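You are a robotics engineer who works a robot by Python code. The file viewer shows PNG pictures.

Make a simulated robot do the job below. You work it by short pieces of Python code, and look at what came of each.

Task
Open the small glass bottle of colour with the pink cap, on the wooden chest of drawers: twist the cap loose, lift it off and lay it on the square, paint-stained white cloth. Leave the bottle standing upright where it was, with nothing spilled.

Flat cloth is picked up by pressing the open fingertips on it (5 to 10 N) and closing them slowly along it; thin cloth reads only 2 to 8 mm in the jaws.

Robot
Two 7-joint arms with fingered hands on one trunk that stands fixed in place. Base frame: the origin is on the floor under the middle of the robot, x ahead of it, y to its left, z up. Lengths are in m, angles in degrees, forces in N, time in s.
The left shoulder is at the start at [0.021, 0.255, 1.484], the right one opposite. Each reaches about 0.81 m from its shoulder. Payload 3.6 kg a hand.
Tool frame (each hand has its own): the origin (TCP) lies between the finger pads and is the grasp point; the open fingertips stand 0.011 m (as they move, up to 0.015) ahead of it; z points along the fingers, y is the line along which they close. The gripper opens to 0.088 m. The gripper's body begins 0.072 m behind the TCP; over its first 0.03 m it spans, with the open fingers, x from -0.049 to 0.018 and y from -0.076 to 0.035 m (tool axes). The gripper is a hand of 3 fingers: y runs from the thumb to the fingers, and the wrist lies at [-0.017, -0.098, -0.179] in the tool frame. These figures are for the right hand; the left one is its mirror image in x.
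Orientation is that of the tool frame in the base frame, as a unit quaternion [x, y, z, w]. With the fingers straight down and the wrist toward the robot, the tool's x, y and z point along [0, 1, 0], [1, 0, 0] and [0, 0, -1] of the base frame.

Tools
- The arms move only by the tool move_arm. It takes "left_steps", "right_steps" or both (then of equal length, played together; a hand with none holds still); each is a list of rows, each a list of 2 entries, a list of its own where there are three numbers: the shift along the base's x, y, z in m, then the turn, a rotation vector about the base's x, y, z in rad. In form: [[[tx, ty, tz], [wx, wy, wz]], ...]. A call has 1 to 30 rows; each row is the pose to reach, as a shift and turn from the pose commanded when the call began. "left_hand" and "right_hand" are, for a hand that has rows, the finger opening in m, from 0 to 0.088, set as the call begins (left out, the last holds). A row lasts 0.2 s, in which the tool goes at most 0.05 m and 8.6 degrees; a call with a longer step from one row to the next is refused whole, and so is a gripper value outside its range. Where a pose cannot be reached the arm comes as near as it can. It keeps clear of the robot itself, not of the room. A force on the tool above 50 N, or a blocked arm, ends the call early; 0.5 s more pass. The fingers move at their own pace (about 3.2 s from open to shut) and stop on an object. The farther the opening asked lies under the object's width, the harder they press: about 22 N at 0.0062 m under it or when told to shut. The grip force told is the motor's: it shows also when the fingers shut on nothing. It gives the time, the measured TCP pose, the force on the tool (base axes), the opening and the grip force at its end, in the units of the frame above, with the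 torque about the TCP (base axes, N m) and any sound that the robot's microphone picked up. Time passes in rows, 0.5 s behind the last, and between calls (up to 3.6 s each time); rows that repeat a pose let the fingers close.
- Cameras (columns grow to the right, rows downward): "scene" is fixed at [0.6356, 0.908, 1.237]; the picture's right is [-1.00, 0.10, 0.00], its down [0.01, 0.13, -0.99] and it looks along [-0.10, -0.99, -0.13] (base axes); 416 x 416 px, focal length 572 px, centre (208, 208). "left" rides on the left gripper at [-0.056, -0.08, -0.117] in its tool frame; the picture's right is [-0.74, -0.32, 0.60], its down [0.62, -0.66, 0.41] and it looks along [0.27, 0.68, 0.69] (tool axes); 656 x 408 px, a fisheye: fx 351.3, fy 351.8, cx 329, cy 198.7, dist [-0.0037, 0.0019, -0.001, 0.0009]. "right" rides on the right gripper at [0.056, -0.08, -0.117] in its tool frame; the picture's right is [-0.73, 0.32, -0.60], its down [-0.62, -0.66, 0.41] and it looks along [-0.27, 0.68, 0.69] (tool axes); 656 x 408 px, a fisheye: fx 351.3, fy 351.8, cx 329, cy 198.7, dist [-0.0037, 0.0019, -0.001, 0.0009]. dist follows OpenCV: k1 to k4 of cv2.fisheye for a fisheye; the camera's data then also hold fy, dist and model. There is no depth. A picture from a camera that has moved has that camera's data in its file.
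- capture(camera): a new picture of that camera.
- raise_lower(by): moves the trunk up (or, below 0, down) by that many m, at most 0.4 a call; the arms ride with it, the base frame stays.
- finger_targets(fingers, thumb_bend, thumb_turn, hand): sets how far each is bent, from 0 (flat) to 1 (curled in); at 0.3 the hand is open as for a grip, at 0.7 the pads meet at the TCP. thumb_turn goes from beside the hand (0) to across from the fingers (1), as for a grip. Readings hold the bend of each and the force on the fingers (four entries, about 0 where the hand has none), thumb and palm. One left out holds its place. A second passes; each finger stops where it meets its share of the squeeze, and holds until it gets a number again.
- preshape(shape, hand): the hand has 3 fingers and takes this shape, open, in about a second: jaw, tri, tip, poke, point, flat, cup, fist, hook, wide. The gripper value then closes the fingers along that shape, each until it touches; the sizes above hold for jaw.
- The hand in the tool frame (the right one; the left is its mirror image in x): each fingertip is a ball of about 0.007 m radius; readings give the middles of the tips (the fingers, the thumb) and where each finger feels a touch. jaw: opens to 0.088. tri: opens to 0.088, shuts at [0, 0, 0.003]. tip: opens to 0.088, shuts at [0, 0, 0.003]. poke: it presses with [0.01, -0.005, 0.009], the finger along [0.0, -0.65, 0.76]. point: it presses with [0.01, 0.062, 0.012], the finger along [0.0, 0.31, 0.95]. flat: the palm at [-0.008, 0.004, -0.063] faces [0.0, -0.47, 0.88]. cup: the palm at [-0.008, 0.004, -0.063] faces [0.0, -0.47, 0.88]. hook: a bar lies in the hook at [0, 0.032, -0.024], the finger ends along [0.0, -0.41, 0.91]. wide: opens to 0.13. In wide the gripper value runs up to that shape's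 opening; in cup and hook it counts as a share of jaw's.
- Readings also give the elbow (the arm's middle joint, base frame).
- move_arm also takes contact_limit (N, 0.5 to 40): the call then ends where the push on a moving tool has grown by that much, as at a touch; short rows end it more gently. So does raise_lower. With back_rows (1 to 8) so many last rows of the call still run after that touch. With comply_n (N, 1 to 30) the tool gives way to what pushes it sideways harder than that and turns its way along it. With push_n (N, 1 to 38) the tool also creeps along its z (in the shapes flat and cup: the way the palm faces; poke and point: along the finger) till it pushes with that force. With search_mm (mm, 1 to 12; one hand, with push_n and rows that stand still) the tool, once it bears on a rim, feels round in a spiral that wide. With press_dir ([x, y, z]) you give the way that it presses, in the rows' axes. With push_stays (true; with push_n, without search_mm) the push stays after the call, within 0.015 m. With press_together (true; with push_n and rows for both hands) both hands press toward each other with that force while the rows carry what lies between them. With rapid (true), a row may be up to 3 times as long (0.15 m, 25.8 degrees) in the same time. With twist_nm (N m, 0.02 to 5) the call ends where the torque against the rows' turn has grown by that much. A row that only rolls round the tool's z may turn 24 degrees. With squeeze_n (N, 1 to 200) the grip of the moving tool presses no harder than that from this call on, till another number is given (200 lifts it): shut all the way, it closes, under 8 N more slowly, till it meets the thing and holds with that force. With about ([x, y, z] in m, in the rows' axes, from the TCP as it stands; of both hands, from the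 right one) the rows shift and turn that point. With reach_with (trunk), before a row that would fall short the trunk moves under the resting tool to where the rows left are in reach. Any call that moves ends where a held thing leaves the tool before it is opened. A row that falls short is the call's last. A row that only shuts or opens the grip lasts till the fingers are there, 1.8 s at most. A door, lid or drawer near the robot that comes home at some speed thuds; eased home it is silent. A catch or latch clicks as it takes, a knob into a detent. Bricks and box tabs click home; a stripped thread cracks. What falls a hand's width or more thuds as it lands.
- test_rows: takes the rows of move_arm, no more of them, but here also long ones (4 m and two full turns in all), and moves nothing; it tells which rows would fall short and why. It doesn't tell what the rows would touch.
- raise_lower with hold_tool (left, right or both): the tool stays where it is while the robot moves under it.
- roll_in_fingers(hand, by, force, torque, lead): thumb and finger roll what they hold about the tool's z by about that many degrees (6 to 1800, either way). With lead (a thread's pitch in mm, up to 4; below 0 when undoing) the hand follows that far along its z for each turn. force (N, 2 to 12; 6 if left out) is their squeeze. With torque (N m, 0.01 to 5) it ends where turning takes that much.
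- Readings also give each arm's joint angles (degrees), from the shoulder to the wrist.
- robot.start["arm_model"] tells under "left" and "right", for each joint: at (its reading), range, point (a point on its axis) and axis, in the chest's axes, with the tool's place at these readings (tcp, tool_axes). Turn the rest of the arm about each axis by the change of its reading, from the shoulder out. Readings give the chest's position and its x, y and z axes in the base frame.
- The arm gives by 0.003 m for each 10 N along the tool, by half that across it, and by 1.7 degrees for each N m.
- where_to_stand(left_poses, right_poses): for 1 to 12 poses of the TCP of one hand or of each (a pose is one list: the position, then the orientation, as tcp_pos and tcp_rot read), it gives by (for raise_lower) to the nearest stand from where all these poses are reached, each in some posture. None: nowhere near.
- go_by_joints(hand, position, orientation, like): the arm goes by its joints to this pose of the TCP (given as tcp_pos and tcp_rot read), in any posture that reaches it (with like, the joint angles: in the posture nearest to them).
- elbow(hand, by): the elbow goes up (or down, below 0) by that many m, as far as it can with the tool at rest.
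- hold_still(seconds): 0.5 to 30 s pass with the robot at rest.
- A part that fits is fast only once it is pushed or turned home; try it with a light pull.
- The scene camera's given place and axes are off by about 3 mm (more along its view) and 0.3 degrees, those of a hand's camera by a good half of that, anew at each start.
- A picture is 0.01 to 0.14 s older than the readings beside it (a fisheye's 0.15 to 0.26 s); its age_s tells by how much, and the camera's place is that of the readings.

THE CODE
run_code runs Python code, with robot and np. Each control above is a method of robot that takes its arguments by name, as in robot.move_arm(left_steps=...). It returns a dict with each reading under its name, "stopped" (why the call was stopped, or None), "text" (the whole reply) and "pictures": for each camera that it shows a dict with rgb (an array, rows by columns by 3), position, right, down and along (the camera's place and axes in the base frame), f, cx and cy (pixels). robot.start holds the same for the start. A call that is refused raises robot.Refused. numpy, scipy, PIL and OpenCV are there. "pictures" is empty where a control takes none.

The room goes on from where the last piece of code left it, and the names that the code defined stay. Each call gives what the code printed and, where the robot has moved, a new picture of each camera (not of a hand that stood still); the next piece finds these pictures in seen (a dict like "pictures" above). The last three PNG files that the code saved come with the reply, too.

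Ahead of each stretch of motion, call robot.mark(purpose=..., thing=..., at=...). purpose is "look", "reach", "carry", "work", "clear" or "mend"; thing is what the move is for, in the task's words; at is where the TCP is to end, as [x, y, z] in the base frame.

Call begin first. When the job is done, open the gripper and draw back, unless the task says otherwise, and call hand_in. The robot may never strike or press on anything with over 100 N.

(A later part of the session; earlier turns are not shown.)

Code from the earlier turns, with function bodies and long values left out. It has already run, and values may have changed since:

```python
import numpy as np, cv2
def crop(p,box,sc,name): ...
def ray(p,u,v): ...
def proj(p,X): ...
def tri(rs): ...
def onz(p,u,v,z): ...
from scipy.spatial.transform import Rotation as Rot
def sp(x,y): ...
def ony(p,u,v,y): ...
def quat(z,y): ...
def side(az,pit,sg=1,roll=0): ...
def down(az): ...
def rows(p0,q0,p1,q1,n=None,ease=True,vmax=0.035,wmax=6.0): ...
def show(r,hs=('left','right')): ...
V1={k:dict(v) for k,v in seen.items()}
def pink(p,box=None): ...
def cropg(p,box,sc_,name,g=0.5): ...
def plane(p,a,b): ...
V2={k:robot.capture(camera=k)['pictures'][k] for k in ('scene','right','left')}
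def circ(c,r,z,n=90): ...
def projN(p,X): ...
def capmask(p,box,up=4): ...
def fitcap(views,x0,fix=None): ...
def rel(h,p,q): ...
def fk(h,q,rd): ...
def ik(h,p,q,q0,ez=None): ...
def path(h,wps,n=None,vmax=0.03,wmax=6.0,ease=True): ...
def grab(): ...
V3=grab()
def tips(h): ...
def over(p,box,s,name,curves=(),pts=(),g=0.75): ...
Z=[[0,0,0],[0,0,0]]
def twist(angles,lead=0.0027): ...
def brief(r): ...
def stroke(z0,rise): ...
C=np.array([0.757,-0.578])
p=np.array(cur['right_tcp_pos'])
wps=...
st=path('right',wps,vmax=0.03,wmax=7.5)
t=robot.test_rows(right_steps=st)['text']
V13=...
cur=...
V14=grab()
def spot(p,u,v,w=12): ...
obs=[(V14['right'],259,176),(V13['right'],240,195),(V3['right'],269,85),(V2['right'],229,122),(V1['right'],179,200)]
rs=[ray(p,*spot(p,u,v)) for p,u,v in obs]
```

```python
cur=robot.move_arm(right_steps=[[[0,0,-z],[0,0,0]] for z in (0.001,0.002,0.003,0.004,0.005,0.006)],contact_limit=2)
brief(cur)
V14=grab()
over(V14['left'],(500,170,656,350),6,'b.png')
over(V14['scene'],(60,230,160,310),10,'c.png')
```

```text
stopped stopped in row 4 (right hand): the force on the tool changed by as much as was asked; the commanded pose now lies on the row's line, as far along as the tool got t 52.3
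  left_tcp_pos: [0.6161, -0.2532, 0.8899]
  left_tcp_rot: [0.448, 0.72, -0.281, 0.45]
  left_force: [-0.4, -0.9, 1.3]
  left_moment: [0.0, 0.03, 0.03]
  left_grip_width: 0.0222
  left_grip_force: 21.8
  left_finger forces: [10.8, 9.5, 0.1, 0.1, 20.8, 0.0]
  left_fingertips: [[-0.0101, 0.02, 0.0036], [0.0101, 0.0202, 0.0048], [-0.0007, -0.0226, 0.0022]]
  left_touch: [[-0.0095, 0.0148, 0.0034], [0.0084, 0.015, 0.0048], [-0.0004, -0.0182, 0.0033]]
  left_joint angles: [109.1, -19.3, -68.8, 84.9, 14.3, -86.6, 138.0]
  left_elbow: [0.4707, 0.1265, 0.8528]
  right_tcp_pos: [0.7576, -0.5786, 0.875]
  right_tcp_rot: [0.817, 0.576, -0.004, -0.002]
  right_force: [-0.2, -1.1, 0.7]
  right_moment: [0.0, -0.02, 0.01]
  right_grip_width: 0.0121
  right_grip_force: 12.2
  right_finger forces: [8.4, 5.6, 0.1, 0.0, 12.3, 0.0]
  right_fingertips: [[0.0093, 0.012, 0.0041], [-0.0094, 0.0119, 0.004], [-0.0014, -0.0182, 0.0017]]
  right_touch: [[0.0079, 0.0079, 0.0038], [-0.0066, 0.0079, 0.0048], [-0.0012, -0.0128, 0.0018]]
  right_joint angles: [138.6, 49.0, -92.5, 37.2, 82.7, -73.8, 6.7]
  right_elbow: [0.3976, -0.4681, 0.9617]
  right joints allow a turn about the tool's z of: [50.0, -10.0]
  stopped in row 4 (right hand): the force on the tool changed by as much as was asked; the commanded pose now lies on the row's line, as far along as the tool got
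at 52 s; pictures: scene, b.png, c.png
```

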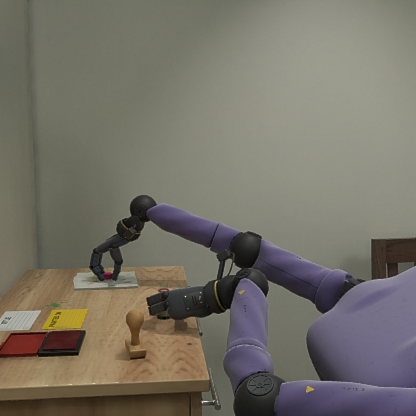

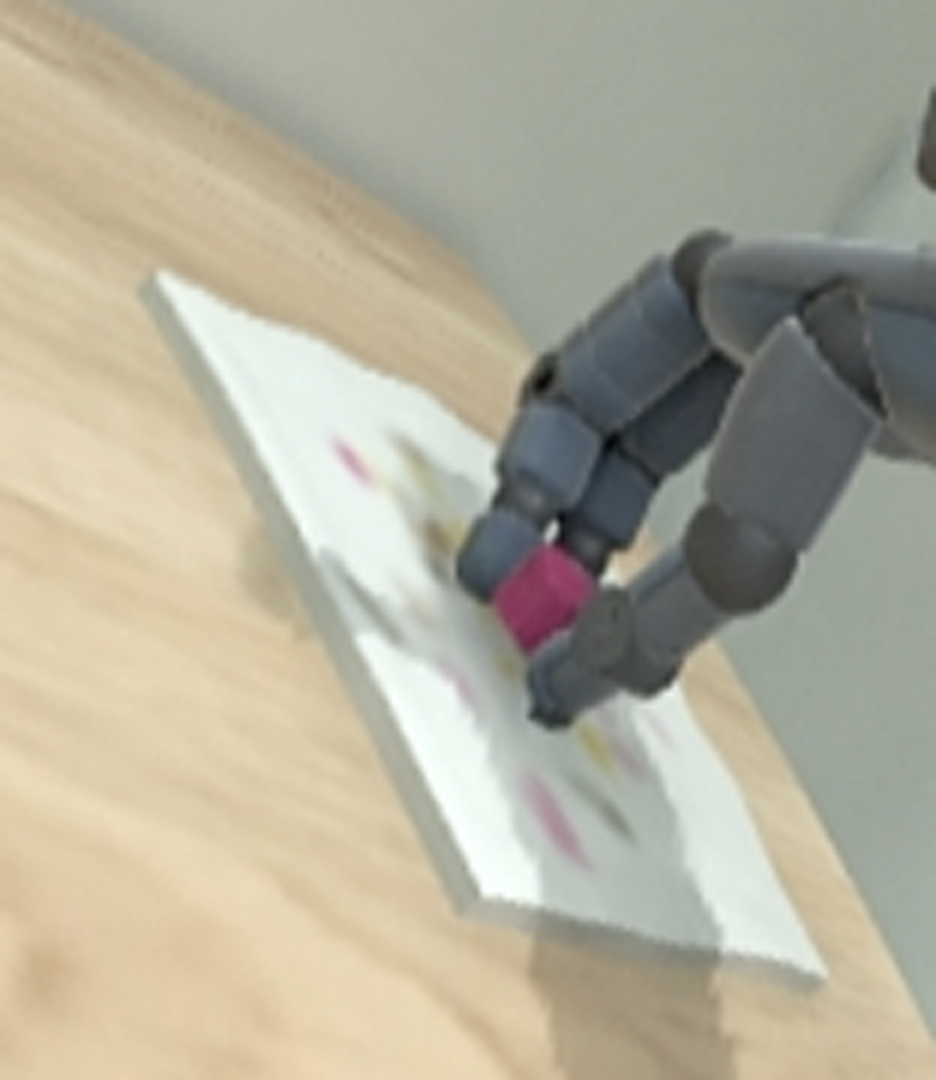

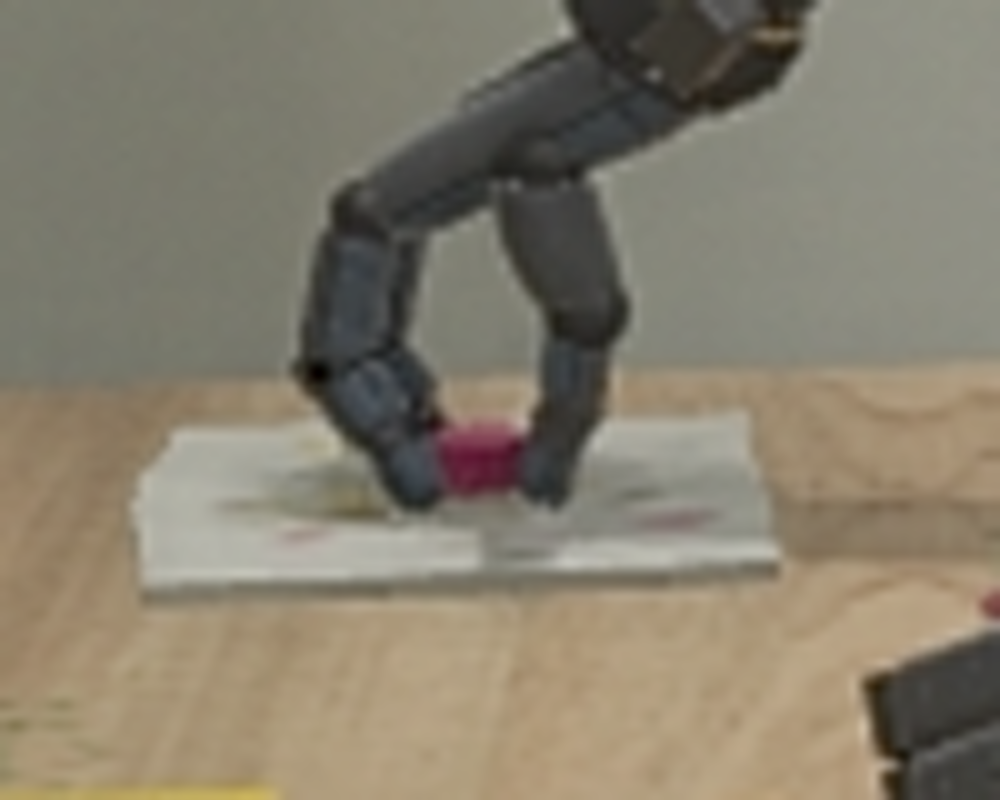

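```python
robot.mark(purpose='clear',thing='pink cap on the cloth',at=[0.750,-0.567,0.92])
st=[[[0,0,0.0012],[0,0,0]]]*3+[[[0,0,0.005],[0,0,0]],[[0,0,0.015],[0,0,0]],[[-0.002,0.003,0.03],[0,0,0]],[[-0.008,0.012,0.045],[0,0,0]]]
cur=robot.move_arm(right_steps=st,right_hand=0.052)
brief(cur)
V15=grab()
over(V15['left'],(240,70,656,370),3,'b.png')
over(V15['scene'],(60,230,160,310),10,'c.png')
```

```text
stopped None t 54.2
  left_tcp_pos: [0.6162, -0.2531, 0.8897]
  left_tcp_rot: [0.448, 0.72, -0.282, 0.449]
  left_force: [0.0, -0.5, 1.6]
  left_moment: [0.04, 0.01, 0.0]
  left_grip_width: 0.0222
  left_grip_force: 22.2
  left_finger forces: [11.4, 9.1, 0.0, 0.0, 20.7, 0.1]
  left_fingertips: [[-0.0101, 0.02, 0.0036], [0.0101, 0.0202, 0.0048], [-0.0007, -0.0226, 0.0022]]
  left_touch: [[-0.009, 0.0146, 0.0031], [0.0094, 0.014, 0.0043], [-0.0011, -0.0179, 0.0027]]
  left_joint angles: [109.0, -19.3, -68.8, 85.0, 14.2, -86.6, 138.0]
  left_elbow: [0.4707, 0.1265, 0.8528]
  right_tcp_pos: [0.7489, -0.5654, 0.918]
  right_tcp_rot: [0.817, 0.576, -0.004, -0.002]
  right_force: [-0.6, -0.6, -1.5]
  right_moment: [0.02, 0.01, -0.04]
  right_grip_width: 0.0534
  right_grip_force: 0.0
  right_finger forces: [0.1, 0.0, 0.0, 0.1, 0.0, 0.0]
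  right_fingertips: [[0.0105, 0.0345, 0.0024], [-0.0094, 0.034, 0.0029], [0.0006, -0.0337, 0.0036]]
  right_joint angles: [143.0, 46.0, -91.5, 34.4, 81.1, -78.9, 6.0]
  right_elbow: [0.3995, -0.4582, 0.9803]
  right joints allow a turn about the tool's z of: [50.0, -10.0]
at 54 s; pictures: scene, right, b.png, c.png
```

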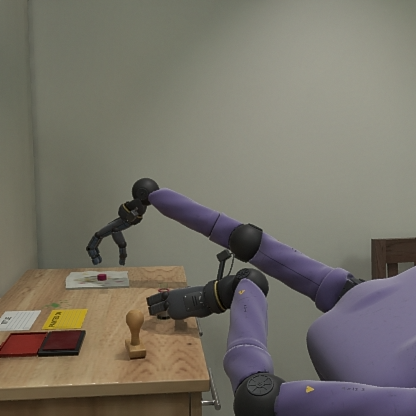

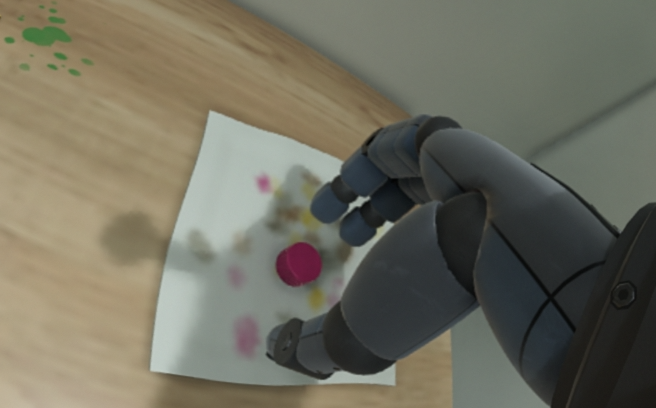

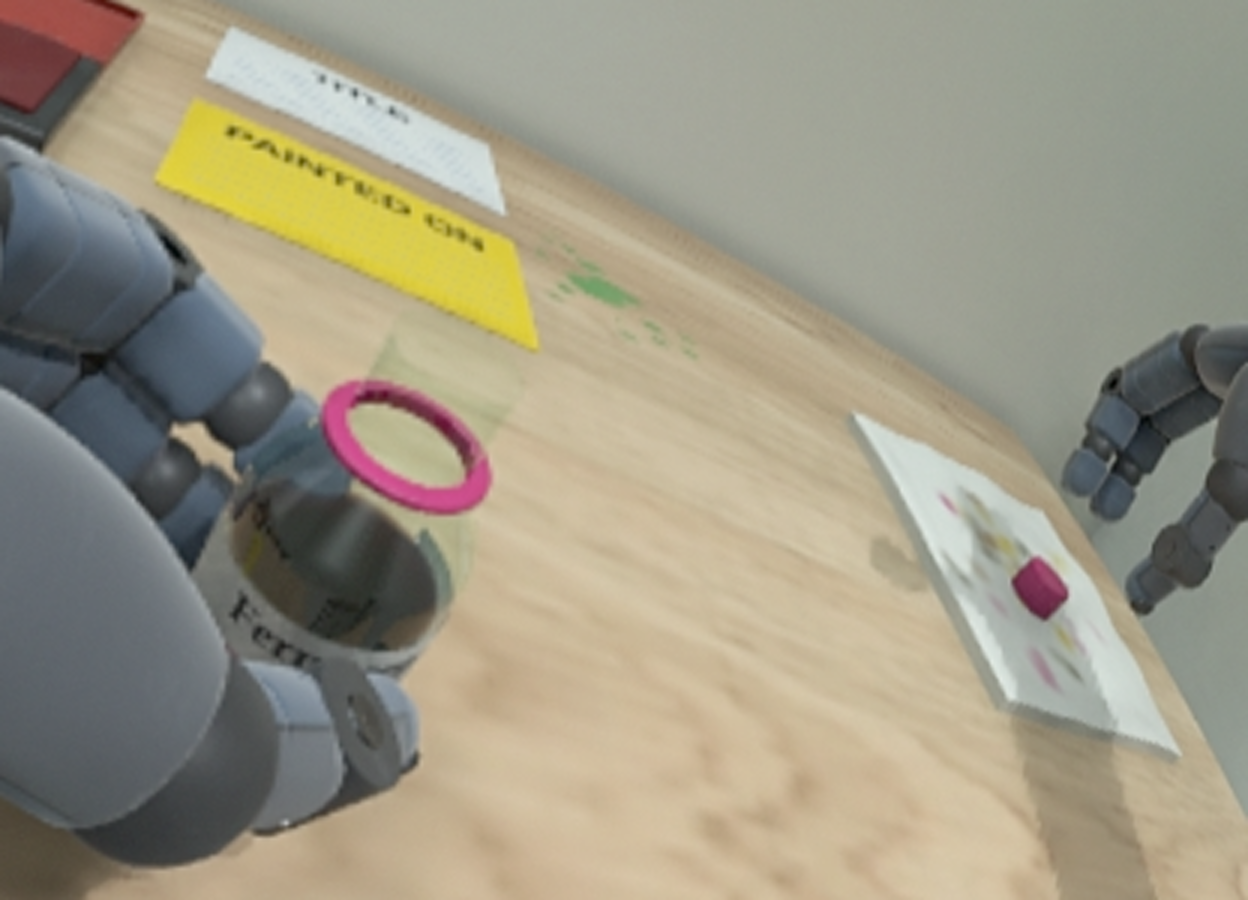

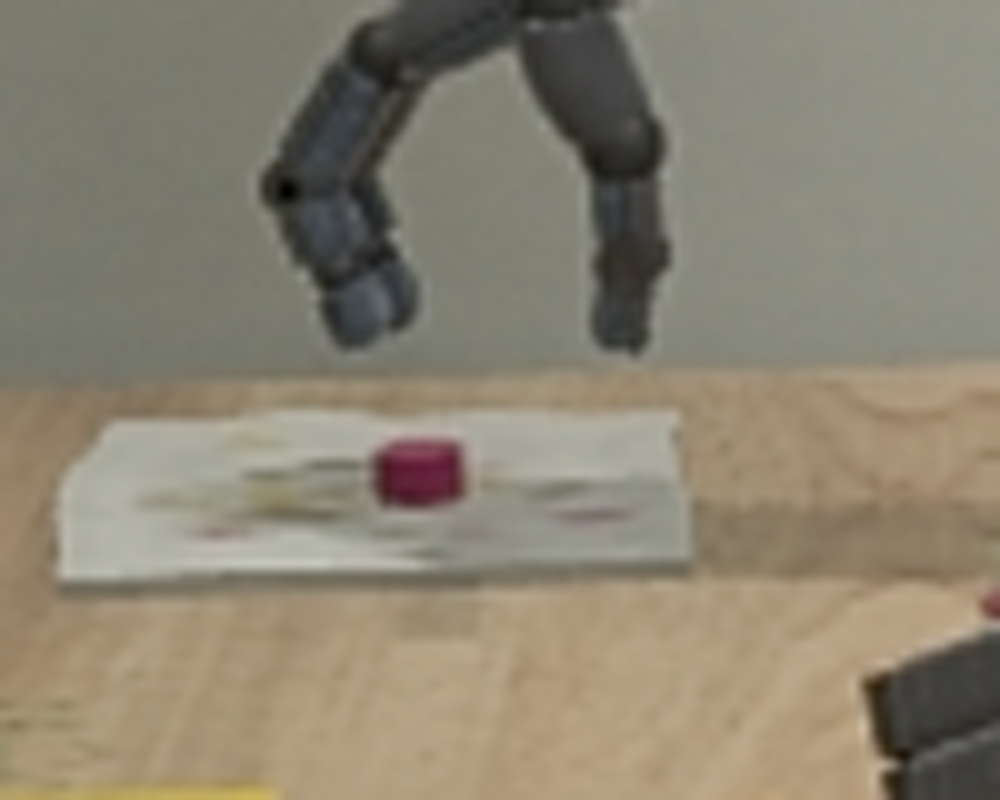

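```python
print('cloth corners now',onz(V15['right'],210,111,0.863),onz(V15['right'],151,372,0.863),onz(V15['right'],396,385,0.863),'before',onz(V13['right'],176,107,0.863),onz(V3['right'],291,229,0.863))
Wb=np.array([0.6167,-0.2555]);qR=down(-20)
p=np.array(cur['right_tcp_pos'])
n=15
rs_=path('right',[([0.735,-0.535,0.95],qR),([0.665,-0.37,0.978],qR),([0.622,-0.268,0.975],qR),([*Wb,0.965],qR)],n=n)
qL=np.array(cur['left_tcp_rot']);pl=np.array(cur['left_tcp_pos']);zL=Rot.from_quat(qL).apply([0,0,1])
ls_=[Z]*5+path('left',[(pl-0.05*zL,qL),([0.548,-0.165,0.94],side(-68,26))],n=n-5)
t=robot.test_rows(left_steps=ls_,right_steps=rs_)['text'];print(t)
if t.startswith('every'):
    robot.mark(purpose='reach',thing='open glass bottle, to put it back where it was',at=[*Wb,0.896])
    cur=robot.move_arm(left_steps=ls_,right_steps=rs_,left_hand=0.065,right_hand=0.056)
    brief(cur)
    V16=grab()
    cv_=[circ(Wb,0.012,0.918),circ(Wb,0.0165,0.860)]
    over(V16['right'],(170,170,410,390),4,'a.png',cv_)
    over(V16['left'],(350,150,600,400),4,'b.png',cv_)
    over(V16['scene'],(110,230,260,340),8,'c.png',cv_)
```

```text
cloth corners now [ 0.85515171 -0.50577616  0.863     ] [ 0.69447928 -0.51252289  0.863     ] [ 0.70539265 -0.67261219  0.863     ] before [ 0.83414716 -0.49720239  0.863     ] [ 0.67627693 -0.50575892  0.863     ]
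every row is in reach
left fingertips at the last pose, as now bent (base frame): [[0.569, -0.164, 0.947], [0.566, -0.156, 0.929], [0.528, -0.174, 0.939]]
right fingertips at the last pose, as now bent (base frame): [[0.653, -0.259, 0.964], [0.646, -0.277, 0.964], [0.585, -0.245, 0.964]]
stopped None t 58.3
  left_tcp_pos: [0.5471, -0.1636, 0.9403]
  left_tcp_rot: [0.474, 0.703, -0.297, 0.439]
  left_force: [-0.1, -0.3, -0.1]
  left_moment: [0.02, -0.04, 0.02]
  left_grip_width: 0.0645
  left_grip_force: 0.0
  left_finger forces: [0.1, 0.0, 0.0, 0.0, 0.0, 0.0]
  left_fingertips: [[-0.0101, 0.0398, 0.004], [0.0098, 0.04, 0.0043], [-0.0003, -0.0404, 0.0021]]
  left_joint angles: [127.9, -1.1, -73.5, 112.7, 37.4, -92.6, 153.8]
  left_elbow: [0.4925, 0.2228, 0.949]
  right_tcp_pos: [0.6167, -0.2574, 0.9665]
  right_tcp_rot: [0.82, 0.572, 0.0, 0.001]
  right_force: [0.3, 0.6, -0.4]
  right_moment: [-0.04, -0.02, -0.01]
  right_grip_width: 0.0558
  right_grip_force: 0.0
  right_finger forces: [0.0, 0.1, 0.0, 0.0, 0.1, 0.0]
  right_fingertips: [[0.0099, 0.0352, 0.0024], [-0.01, 0.0345, 0.0028], [-0.0002, -0.0359, 0.0025]]
  right_joint angles: [155.4, 45.9, -88.9, 101.1, 86.2, -103.1, 70.7]
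  right_elbow: [0.3691, -0.46, 1.0268]
  left joints allow a turn about the tool's z of: [360.0, -50.0]
  right joints allow a turn about the tool's z of: [60.0, -130.0]
at 58 s; pictures: scene, right, left, a.png, b.png, c.png
```

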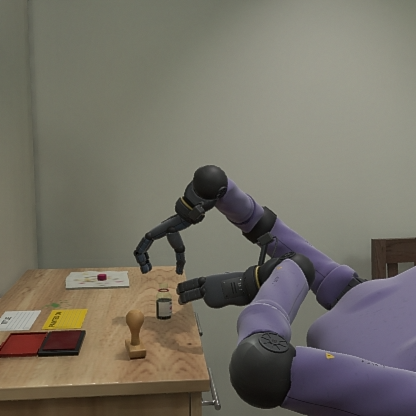

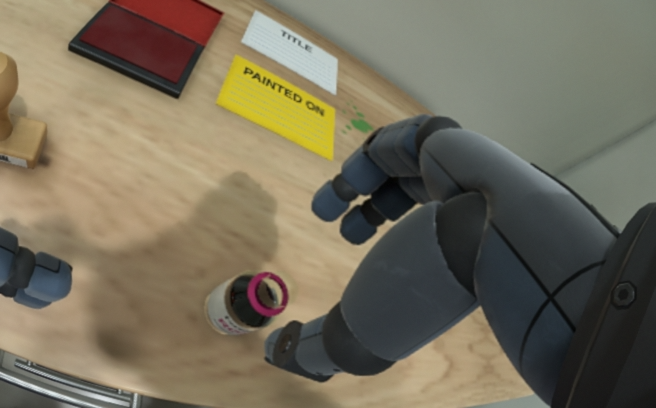

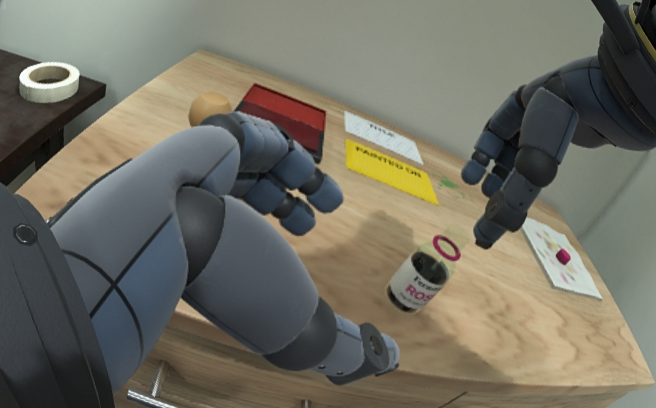

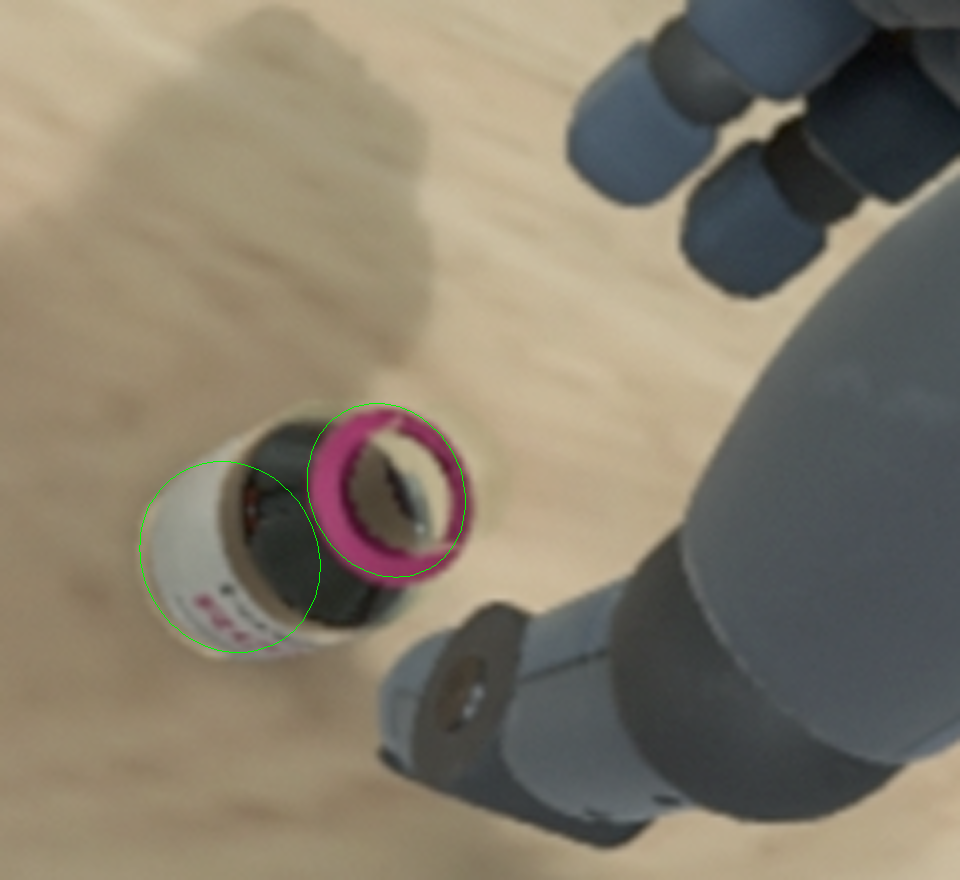

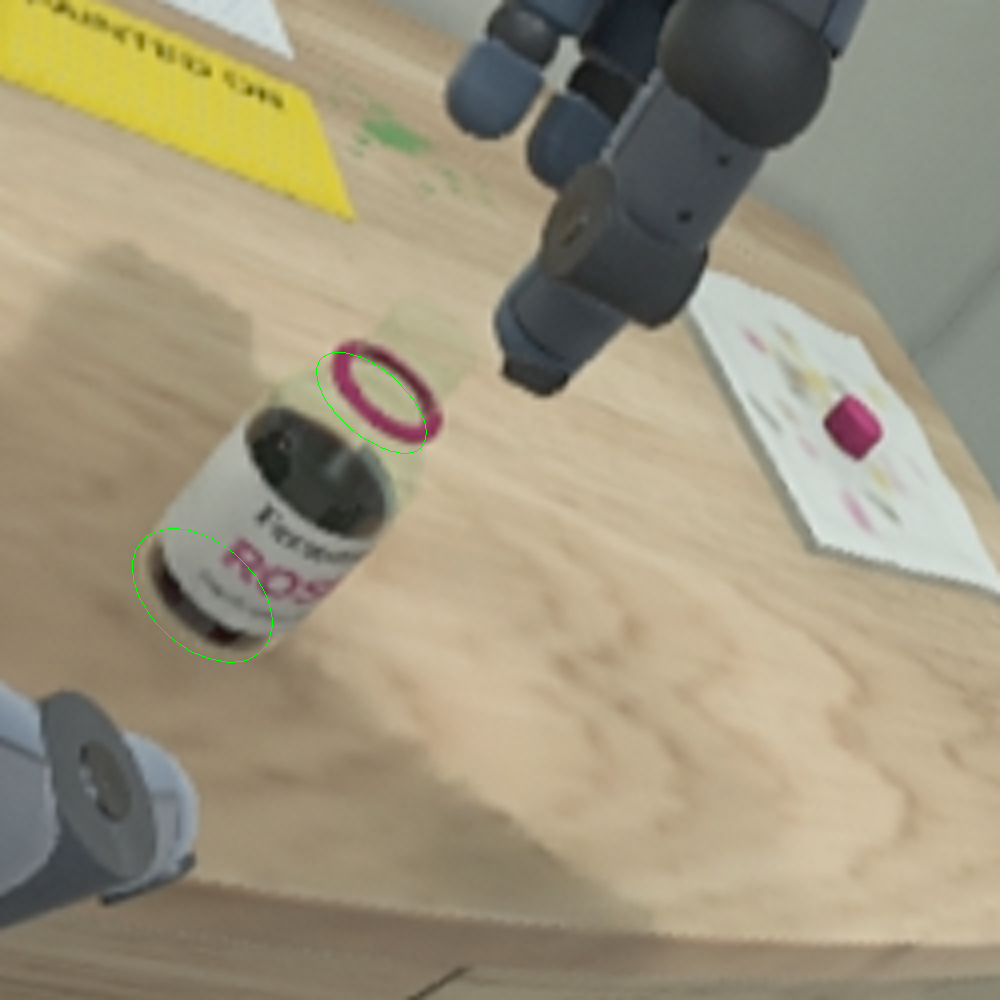

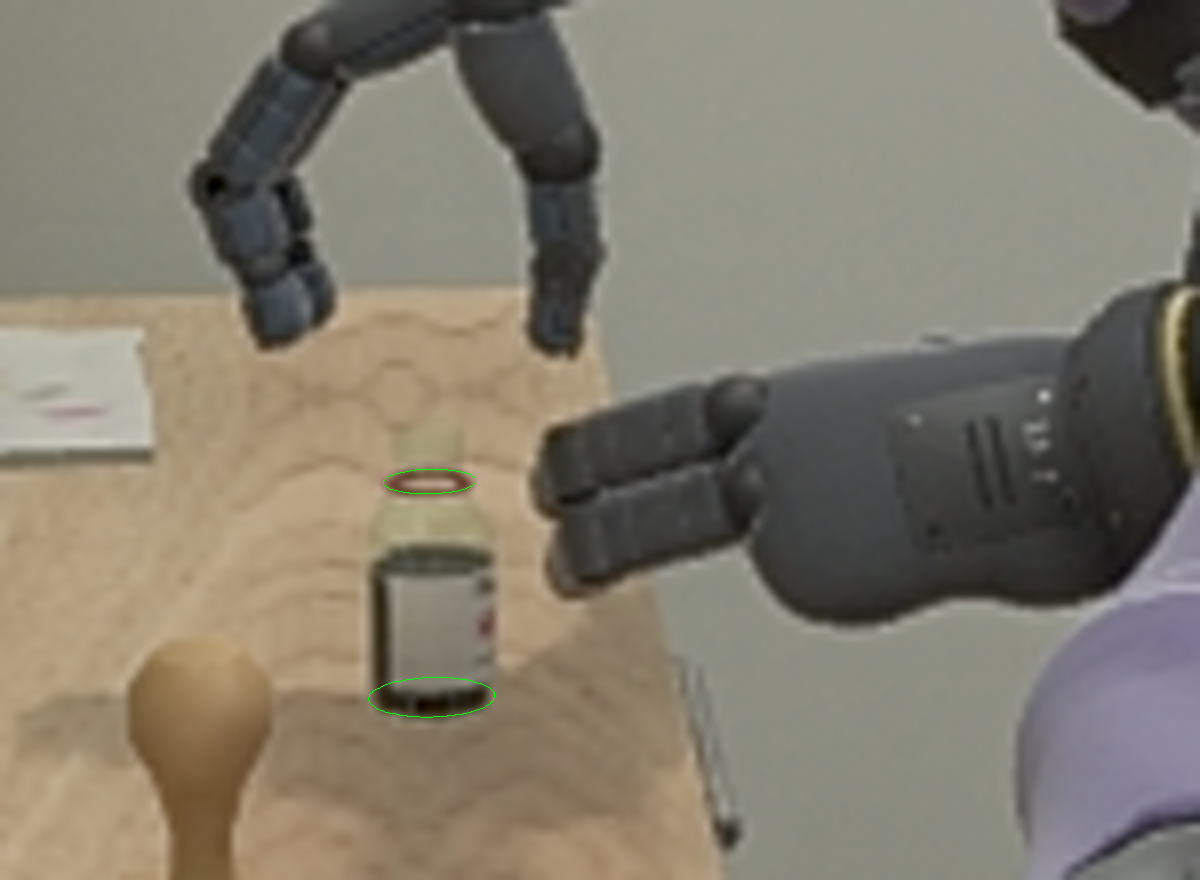

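```python
st=path('right',[([0.6165,-0.2563,0.897],cur['right_tcp_rot'])],vmax=0.015)
t=robot.test_rows(right_steps=st)['text'];print(t)
if t.startswith('every'):
    cur=robot.move_arm(right_steps=st)
    brief(cur)
    V17=grab()
    over(V17['right'],(170,130,410,390),4,'a.png',cv_)
    over(V17['left'],(350,150,600,400),4,'b.png',cv_)
    over(V17['scene'],(110,230,260,340),8,'c.png',cv_)
```

```text
every row is in reach
right fingertips at the last pose, as now bent (base frame): [[0.653, -0.258, 0.894], [0.647, -0.277, 0.895], [0.583, -0.243, 0.894]]
stopped None t 59.9
  left_tcp_pos: [0.547, -0.1636, 0.9403]
  left_tcp_rot: [0.474, 0.703, -0.297, 0.44]
  left_force: [-0.2, 0.1, -0.2]
  left_moment: [-0.02, 0.04, -0.05]
  left_grip_width: 0.0645
  left_grip_force: 0.0
  left_finger forces: [0.0, 0.0, 0.0, 0.0, 0.0, 0.0]
  left_fingertips: [[-0.0101, 0.0398, 0.004], [0.0098, 0.04, 0.0043], [-0.0003, -0.0404, 0.0021]]
  left_joint angles: [127.9, -1.1, -73.4, 112.7, 37.5, -92.6, 153.8]
  left_elbow: [0.4925, 0.2228, 0.949]
  right_tcp_pos: [0.6184, -0.256, 0.8991]
  right_tcp_rot: [0.82, 0.572, 0.0, 0.001]
  right_force: [0.3, 0.7, -0.6]
  right_moment: [0.01, -0.03, 0.01]
  right_grip_width: 0.0558
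  right_grip_force: 0.1
  right_finger forces: [0.0, 0.1, 0.0, 0.0, 0.0, 0.0]
  right_fingertips: [[0.0099, 0.0352, 0.0024], [-0.01, 0.0345, 0.0028], [-0.0002, -0.0359, 0.0025]]
  right_joint angles: [150.2, 49.9, -92.3, 111.4, 82.0, -97.7, 77.6]
  right_elbow: [0.3728, -0.4726, 1.002]
  right joints allow a turn about the tool's z of: [110.0, -150.0]
at 60 s; pictures: scene, right, a.png, b.png, c.png
```

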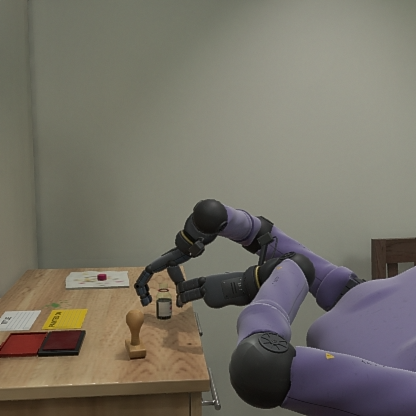

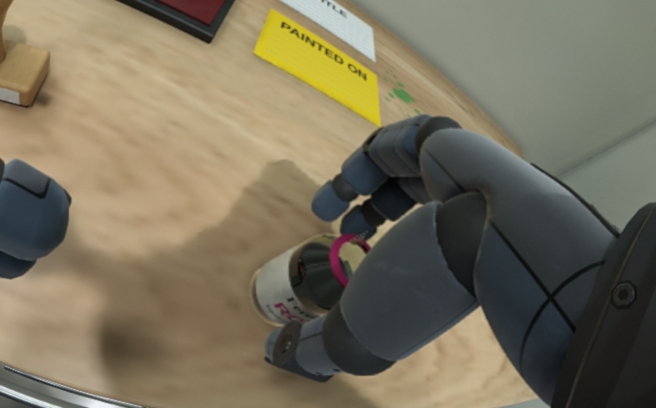

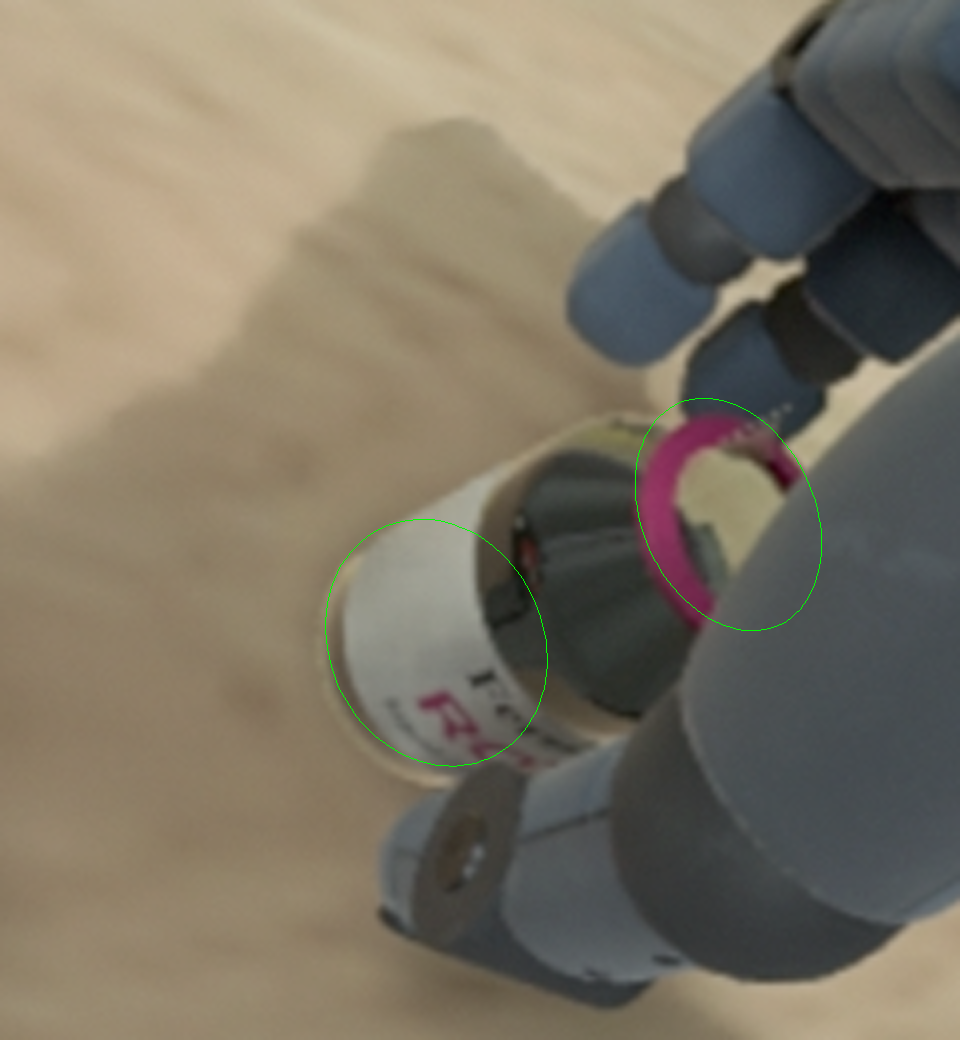

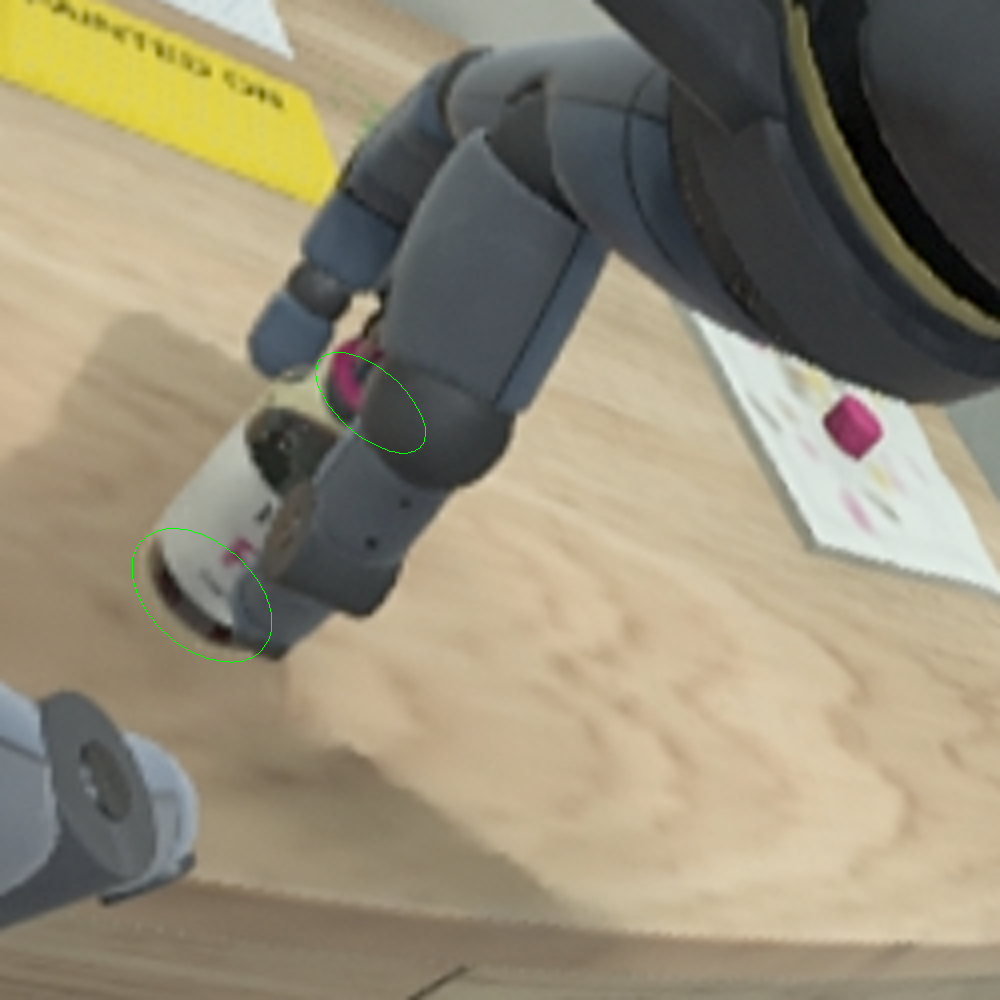

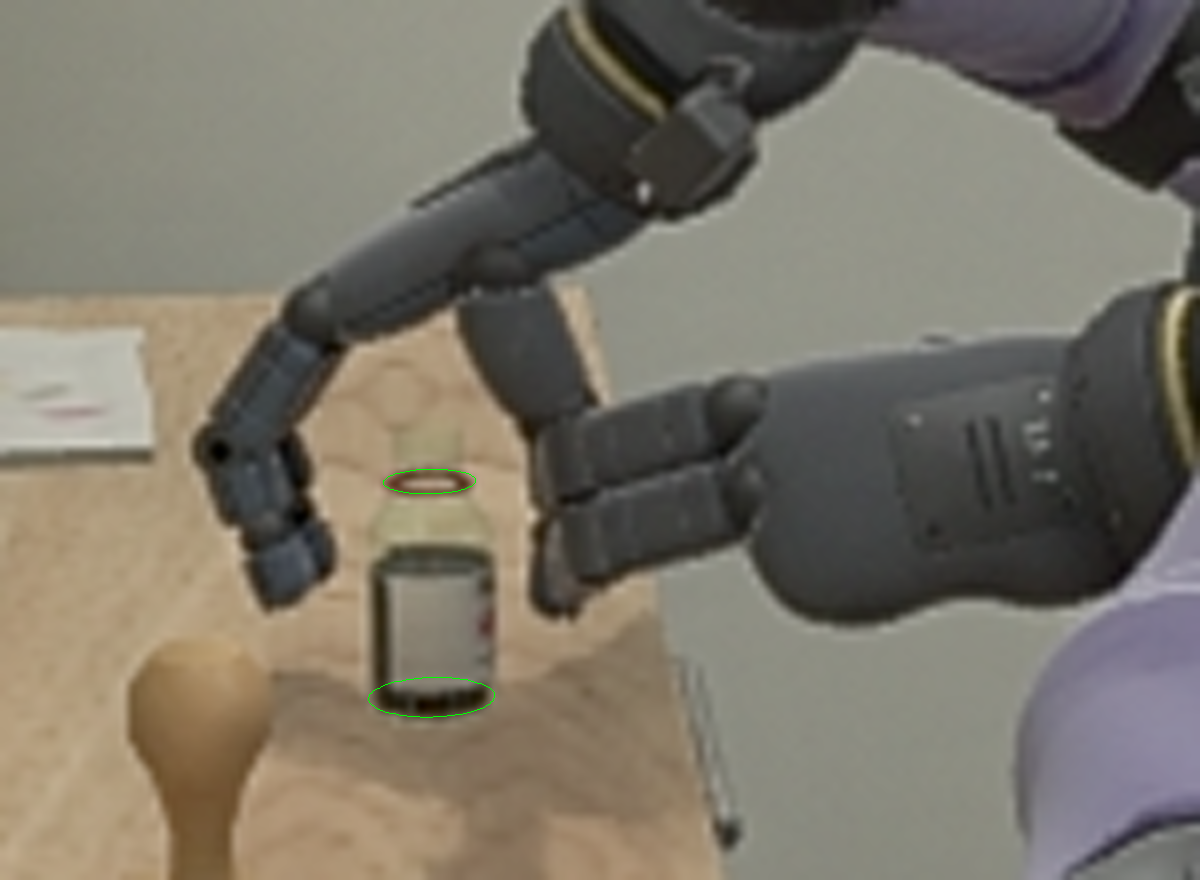

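```python
cur=robot.move_arm(right_steps=[[[-0.0015,0.0002,-0.002],[0,0,0]]]*7,right_hand=0.0,squeeze_n=15)
brief(cur)
V18=grab()
over(V18['left'],(350,150,600,400),4,'b.png',cv_)
over(V18['scene'],(110,230,260,340),8,'c.png',cv_)
```

```text
stopped None t 61.8
  left_tcp_pos: [0.547, -0.1636, 0.9403]
  left_tcp_rot: [0.474, 0.703, -0.297, 0.44]
  left_force: [0.3, 0.2, -0.3]
  left_mean force: [-0.03, -0.08, 0.1]
  left_moment: [0.0, 0.03, -0.01]
  left_grip_width: 0.0645
  left_grip_force: 0.1
  left_finger forces: [0.0, 0.0, 0.0, 0.0, 0.0, 0.0]
  left_fingertips: [[-0.0101, 0.0398, 0.004], [0.0098, 0.04, 0.0043], [-0.0003, -0.0404, 0.0021]]
  left_joint angles: [127.9, -1.1, -73.4, 112.7, 37.4, -92.6, 153.8]
  left_elbow: [0.4925, 0.2228, 0.949]
  right_tcp_pos: [0.618, -0.2549, 0.8963]
  right_tcp_rot: [0.82, 0.572, 0.0, 0.001]
  right_force: [-0.5, 0.1, -0.2]
  right_mean force: [0.13, 0.04, 0.27]
  right_moment: [-0.04, -0.02, -0.02]
  right_grip_width: 0.0281
  right_grip_force: 0.0
  right_finger forces: [0.0, 1.2, 0.0, 0.0, 0.8, 0.0]
  right_fingertips: [[0.0093, 0.019, 0.0039], [-0.0104, 0.0189, 0.0038], [0.0005, -0.0259, 0.0022]]
  right_touch: [-, [-0.0068, 0.0134, 0.0046], [0.0014, -0.0191, 0.0023]]
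  right_joint angles: [150.0, 50.1, -92.3, 112.0, 81.9, -97.7, 78.0]
  right_elbow: [0.3734, -0.4739, 0.9984]
  right joints allow a turn about the tool's z of: [110.0, -160.0]
at 62 s; pictures: scene, right, b.png, c.png
```

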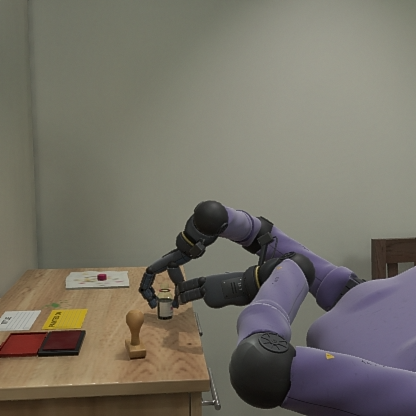

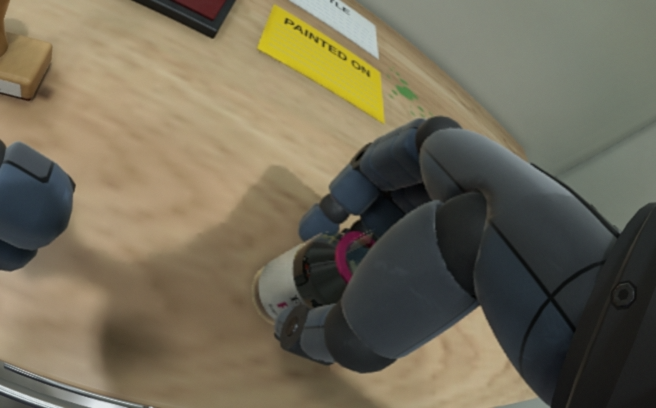

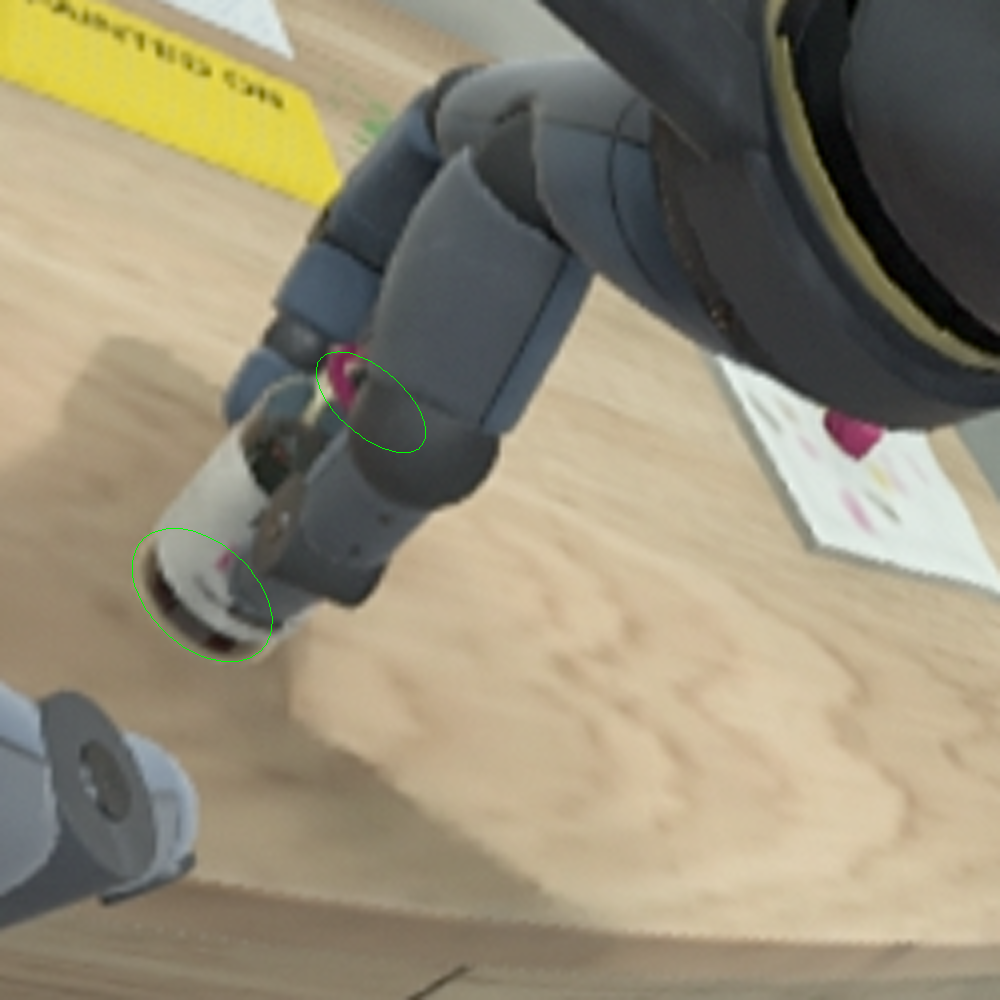

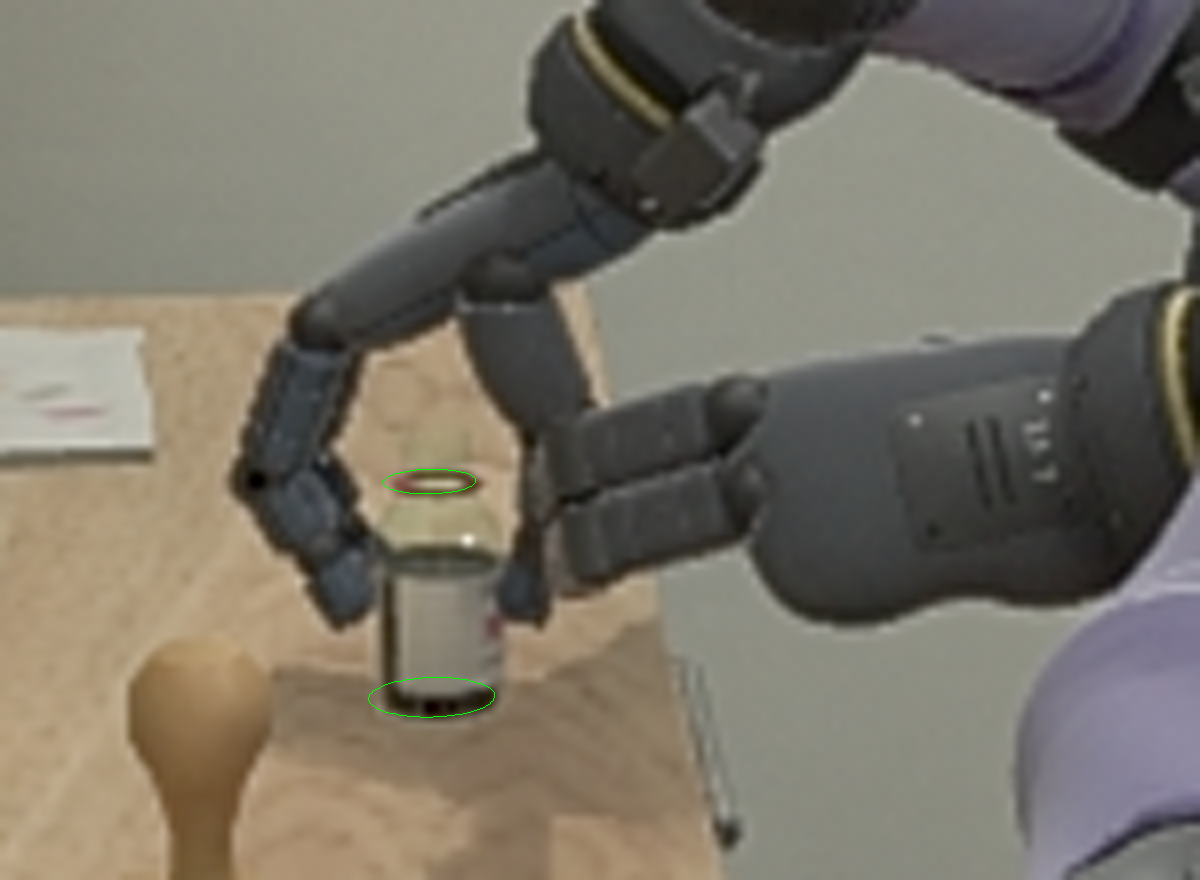

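```python
cur=robot.hold_still(seconds=0.5)
brief(cur)
V18=grab()
over(V18['right'],(170,130,410,390),4,'a.png',cv_)
over(V18['left'],(350,150,600,400),4,'b.png',cv_)
over(V18['scene'],(110,230,260,340),8,'c.png',cv_)
```

```text
stopped None t 62.3
  left_tcp_pos: [0.547, -0.1636, 0.9403]
  left_tcp_rot: [0.474, 0.703, -0.297, 0.44]
  left_force: [0.6, 0.0, 0.2]
  left_mean force: [-0.56, 0.1, 0.64]
  left_moment: [0.01, -0.01, 0.03]
  left_grip_width: 0.0645
  left_grip_force: 0.0
  left_finger forces: [0.0, 0.0, 0.0, 0.0, 0.0, 0.0]
  left_fingertips: [[-0.0101, 0.0398, 0.004], [0.0098, 0.04, 0.0043], [-0.0003, -0.0404, 0.0021]]
  left_joint angles: [127.9, -1.1, -73.4, 112.7, 37.4, -92.6, 153.8]
  left_elbow: [0.4925, 0.2228, 0.949]
  right_tcp_pos: [0.6179, -0.2549, 0.8963]
  right_tcp_rot: [0.82, 0.573, 0.0, 0.001]
  right_force: [-0.1, -0.2, 0.6]
  right_mean force: [0.22, -0.2, 0.24]
  right_moment: [-0.01, 0.03, 0.02]
  right_grip_width: 0.0256
  right_grip_force: 10.3
  right_finger forces: [1.5, 5.4, 0.0, 0.0, 7.0, 0.1]
  right_fingertips: [[0.0101, 0.0176, 0.0026], [-0.0102, 0.018, 0.0032], [0.0012, -0.0238, 0.0015]]
  right_touch: [[0.0057, 0.0133, 0.0028], [-0.0072, 0.0126, 0.0032], [0.0009, -0.0188, 0.002]]
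  right_joint angles: [150.0, 50.1, -92.3, 112.0, 81.9, -97.7, 78.0]
  right_elbow: [0.3734, -0.4739, 0.9984]
at 62 s; pictures: scene, a.png, b.png, c.png
```

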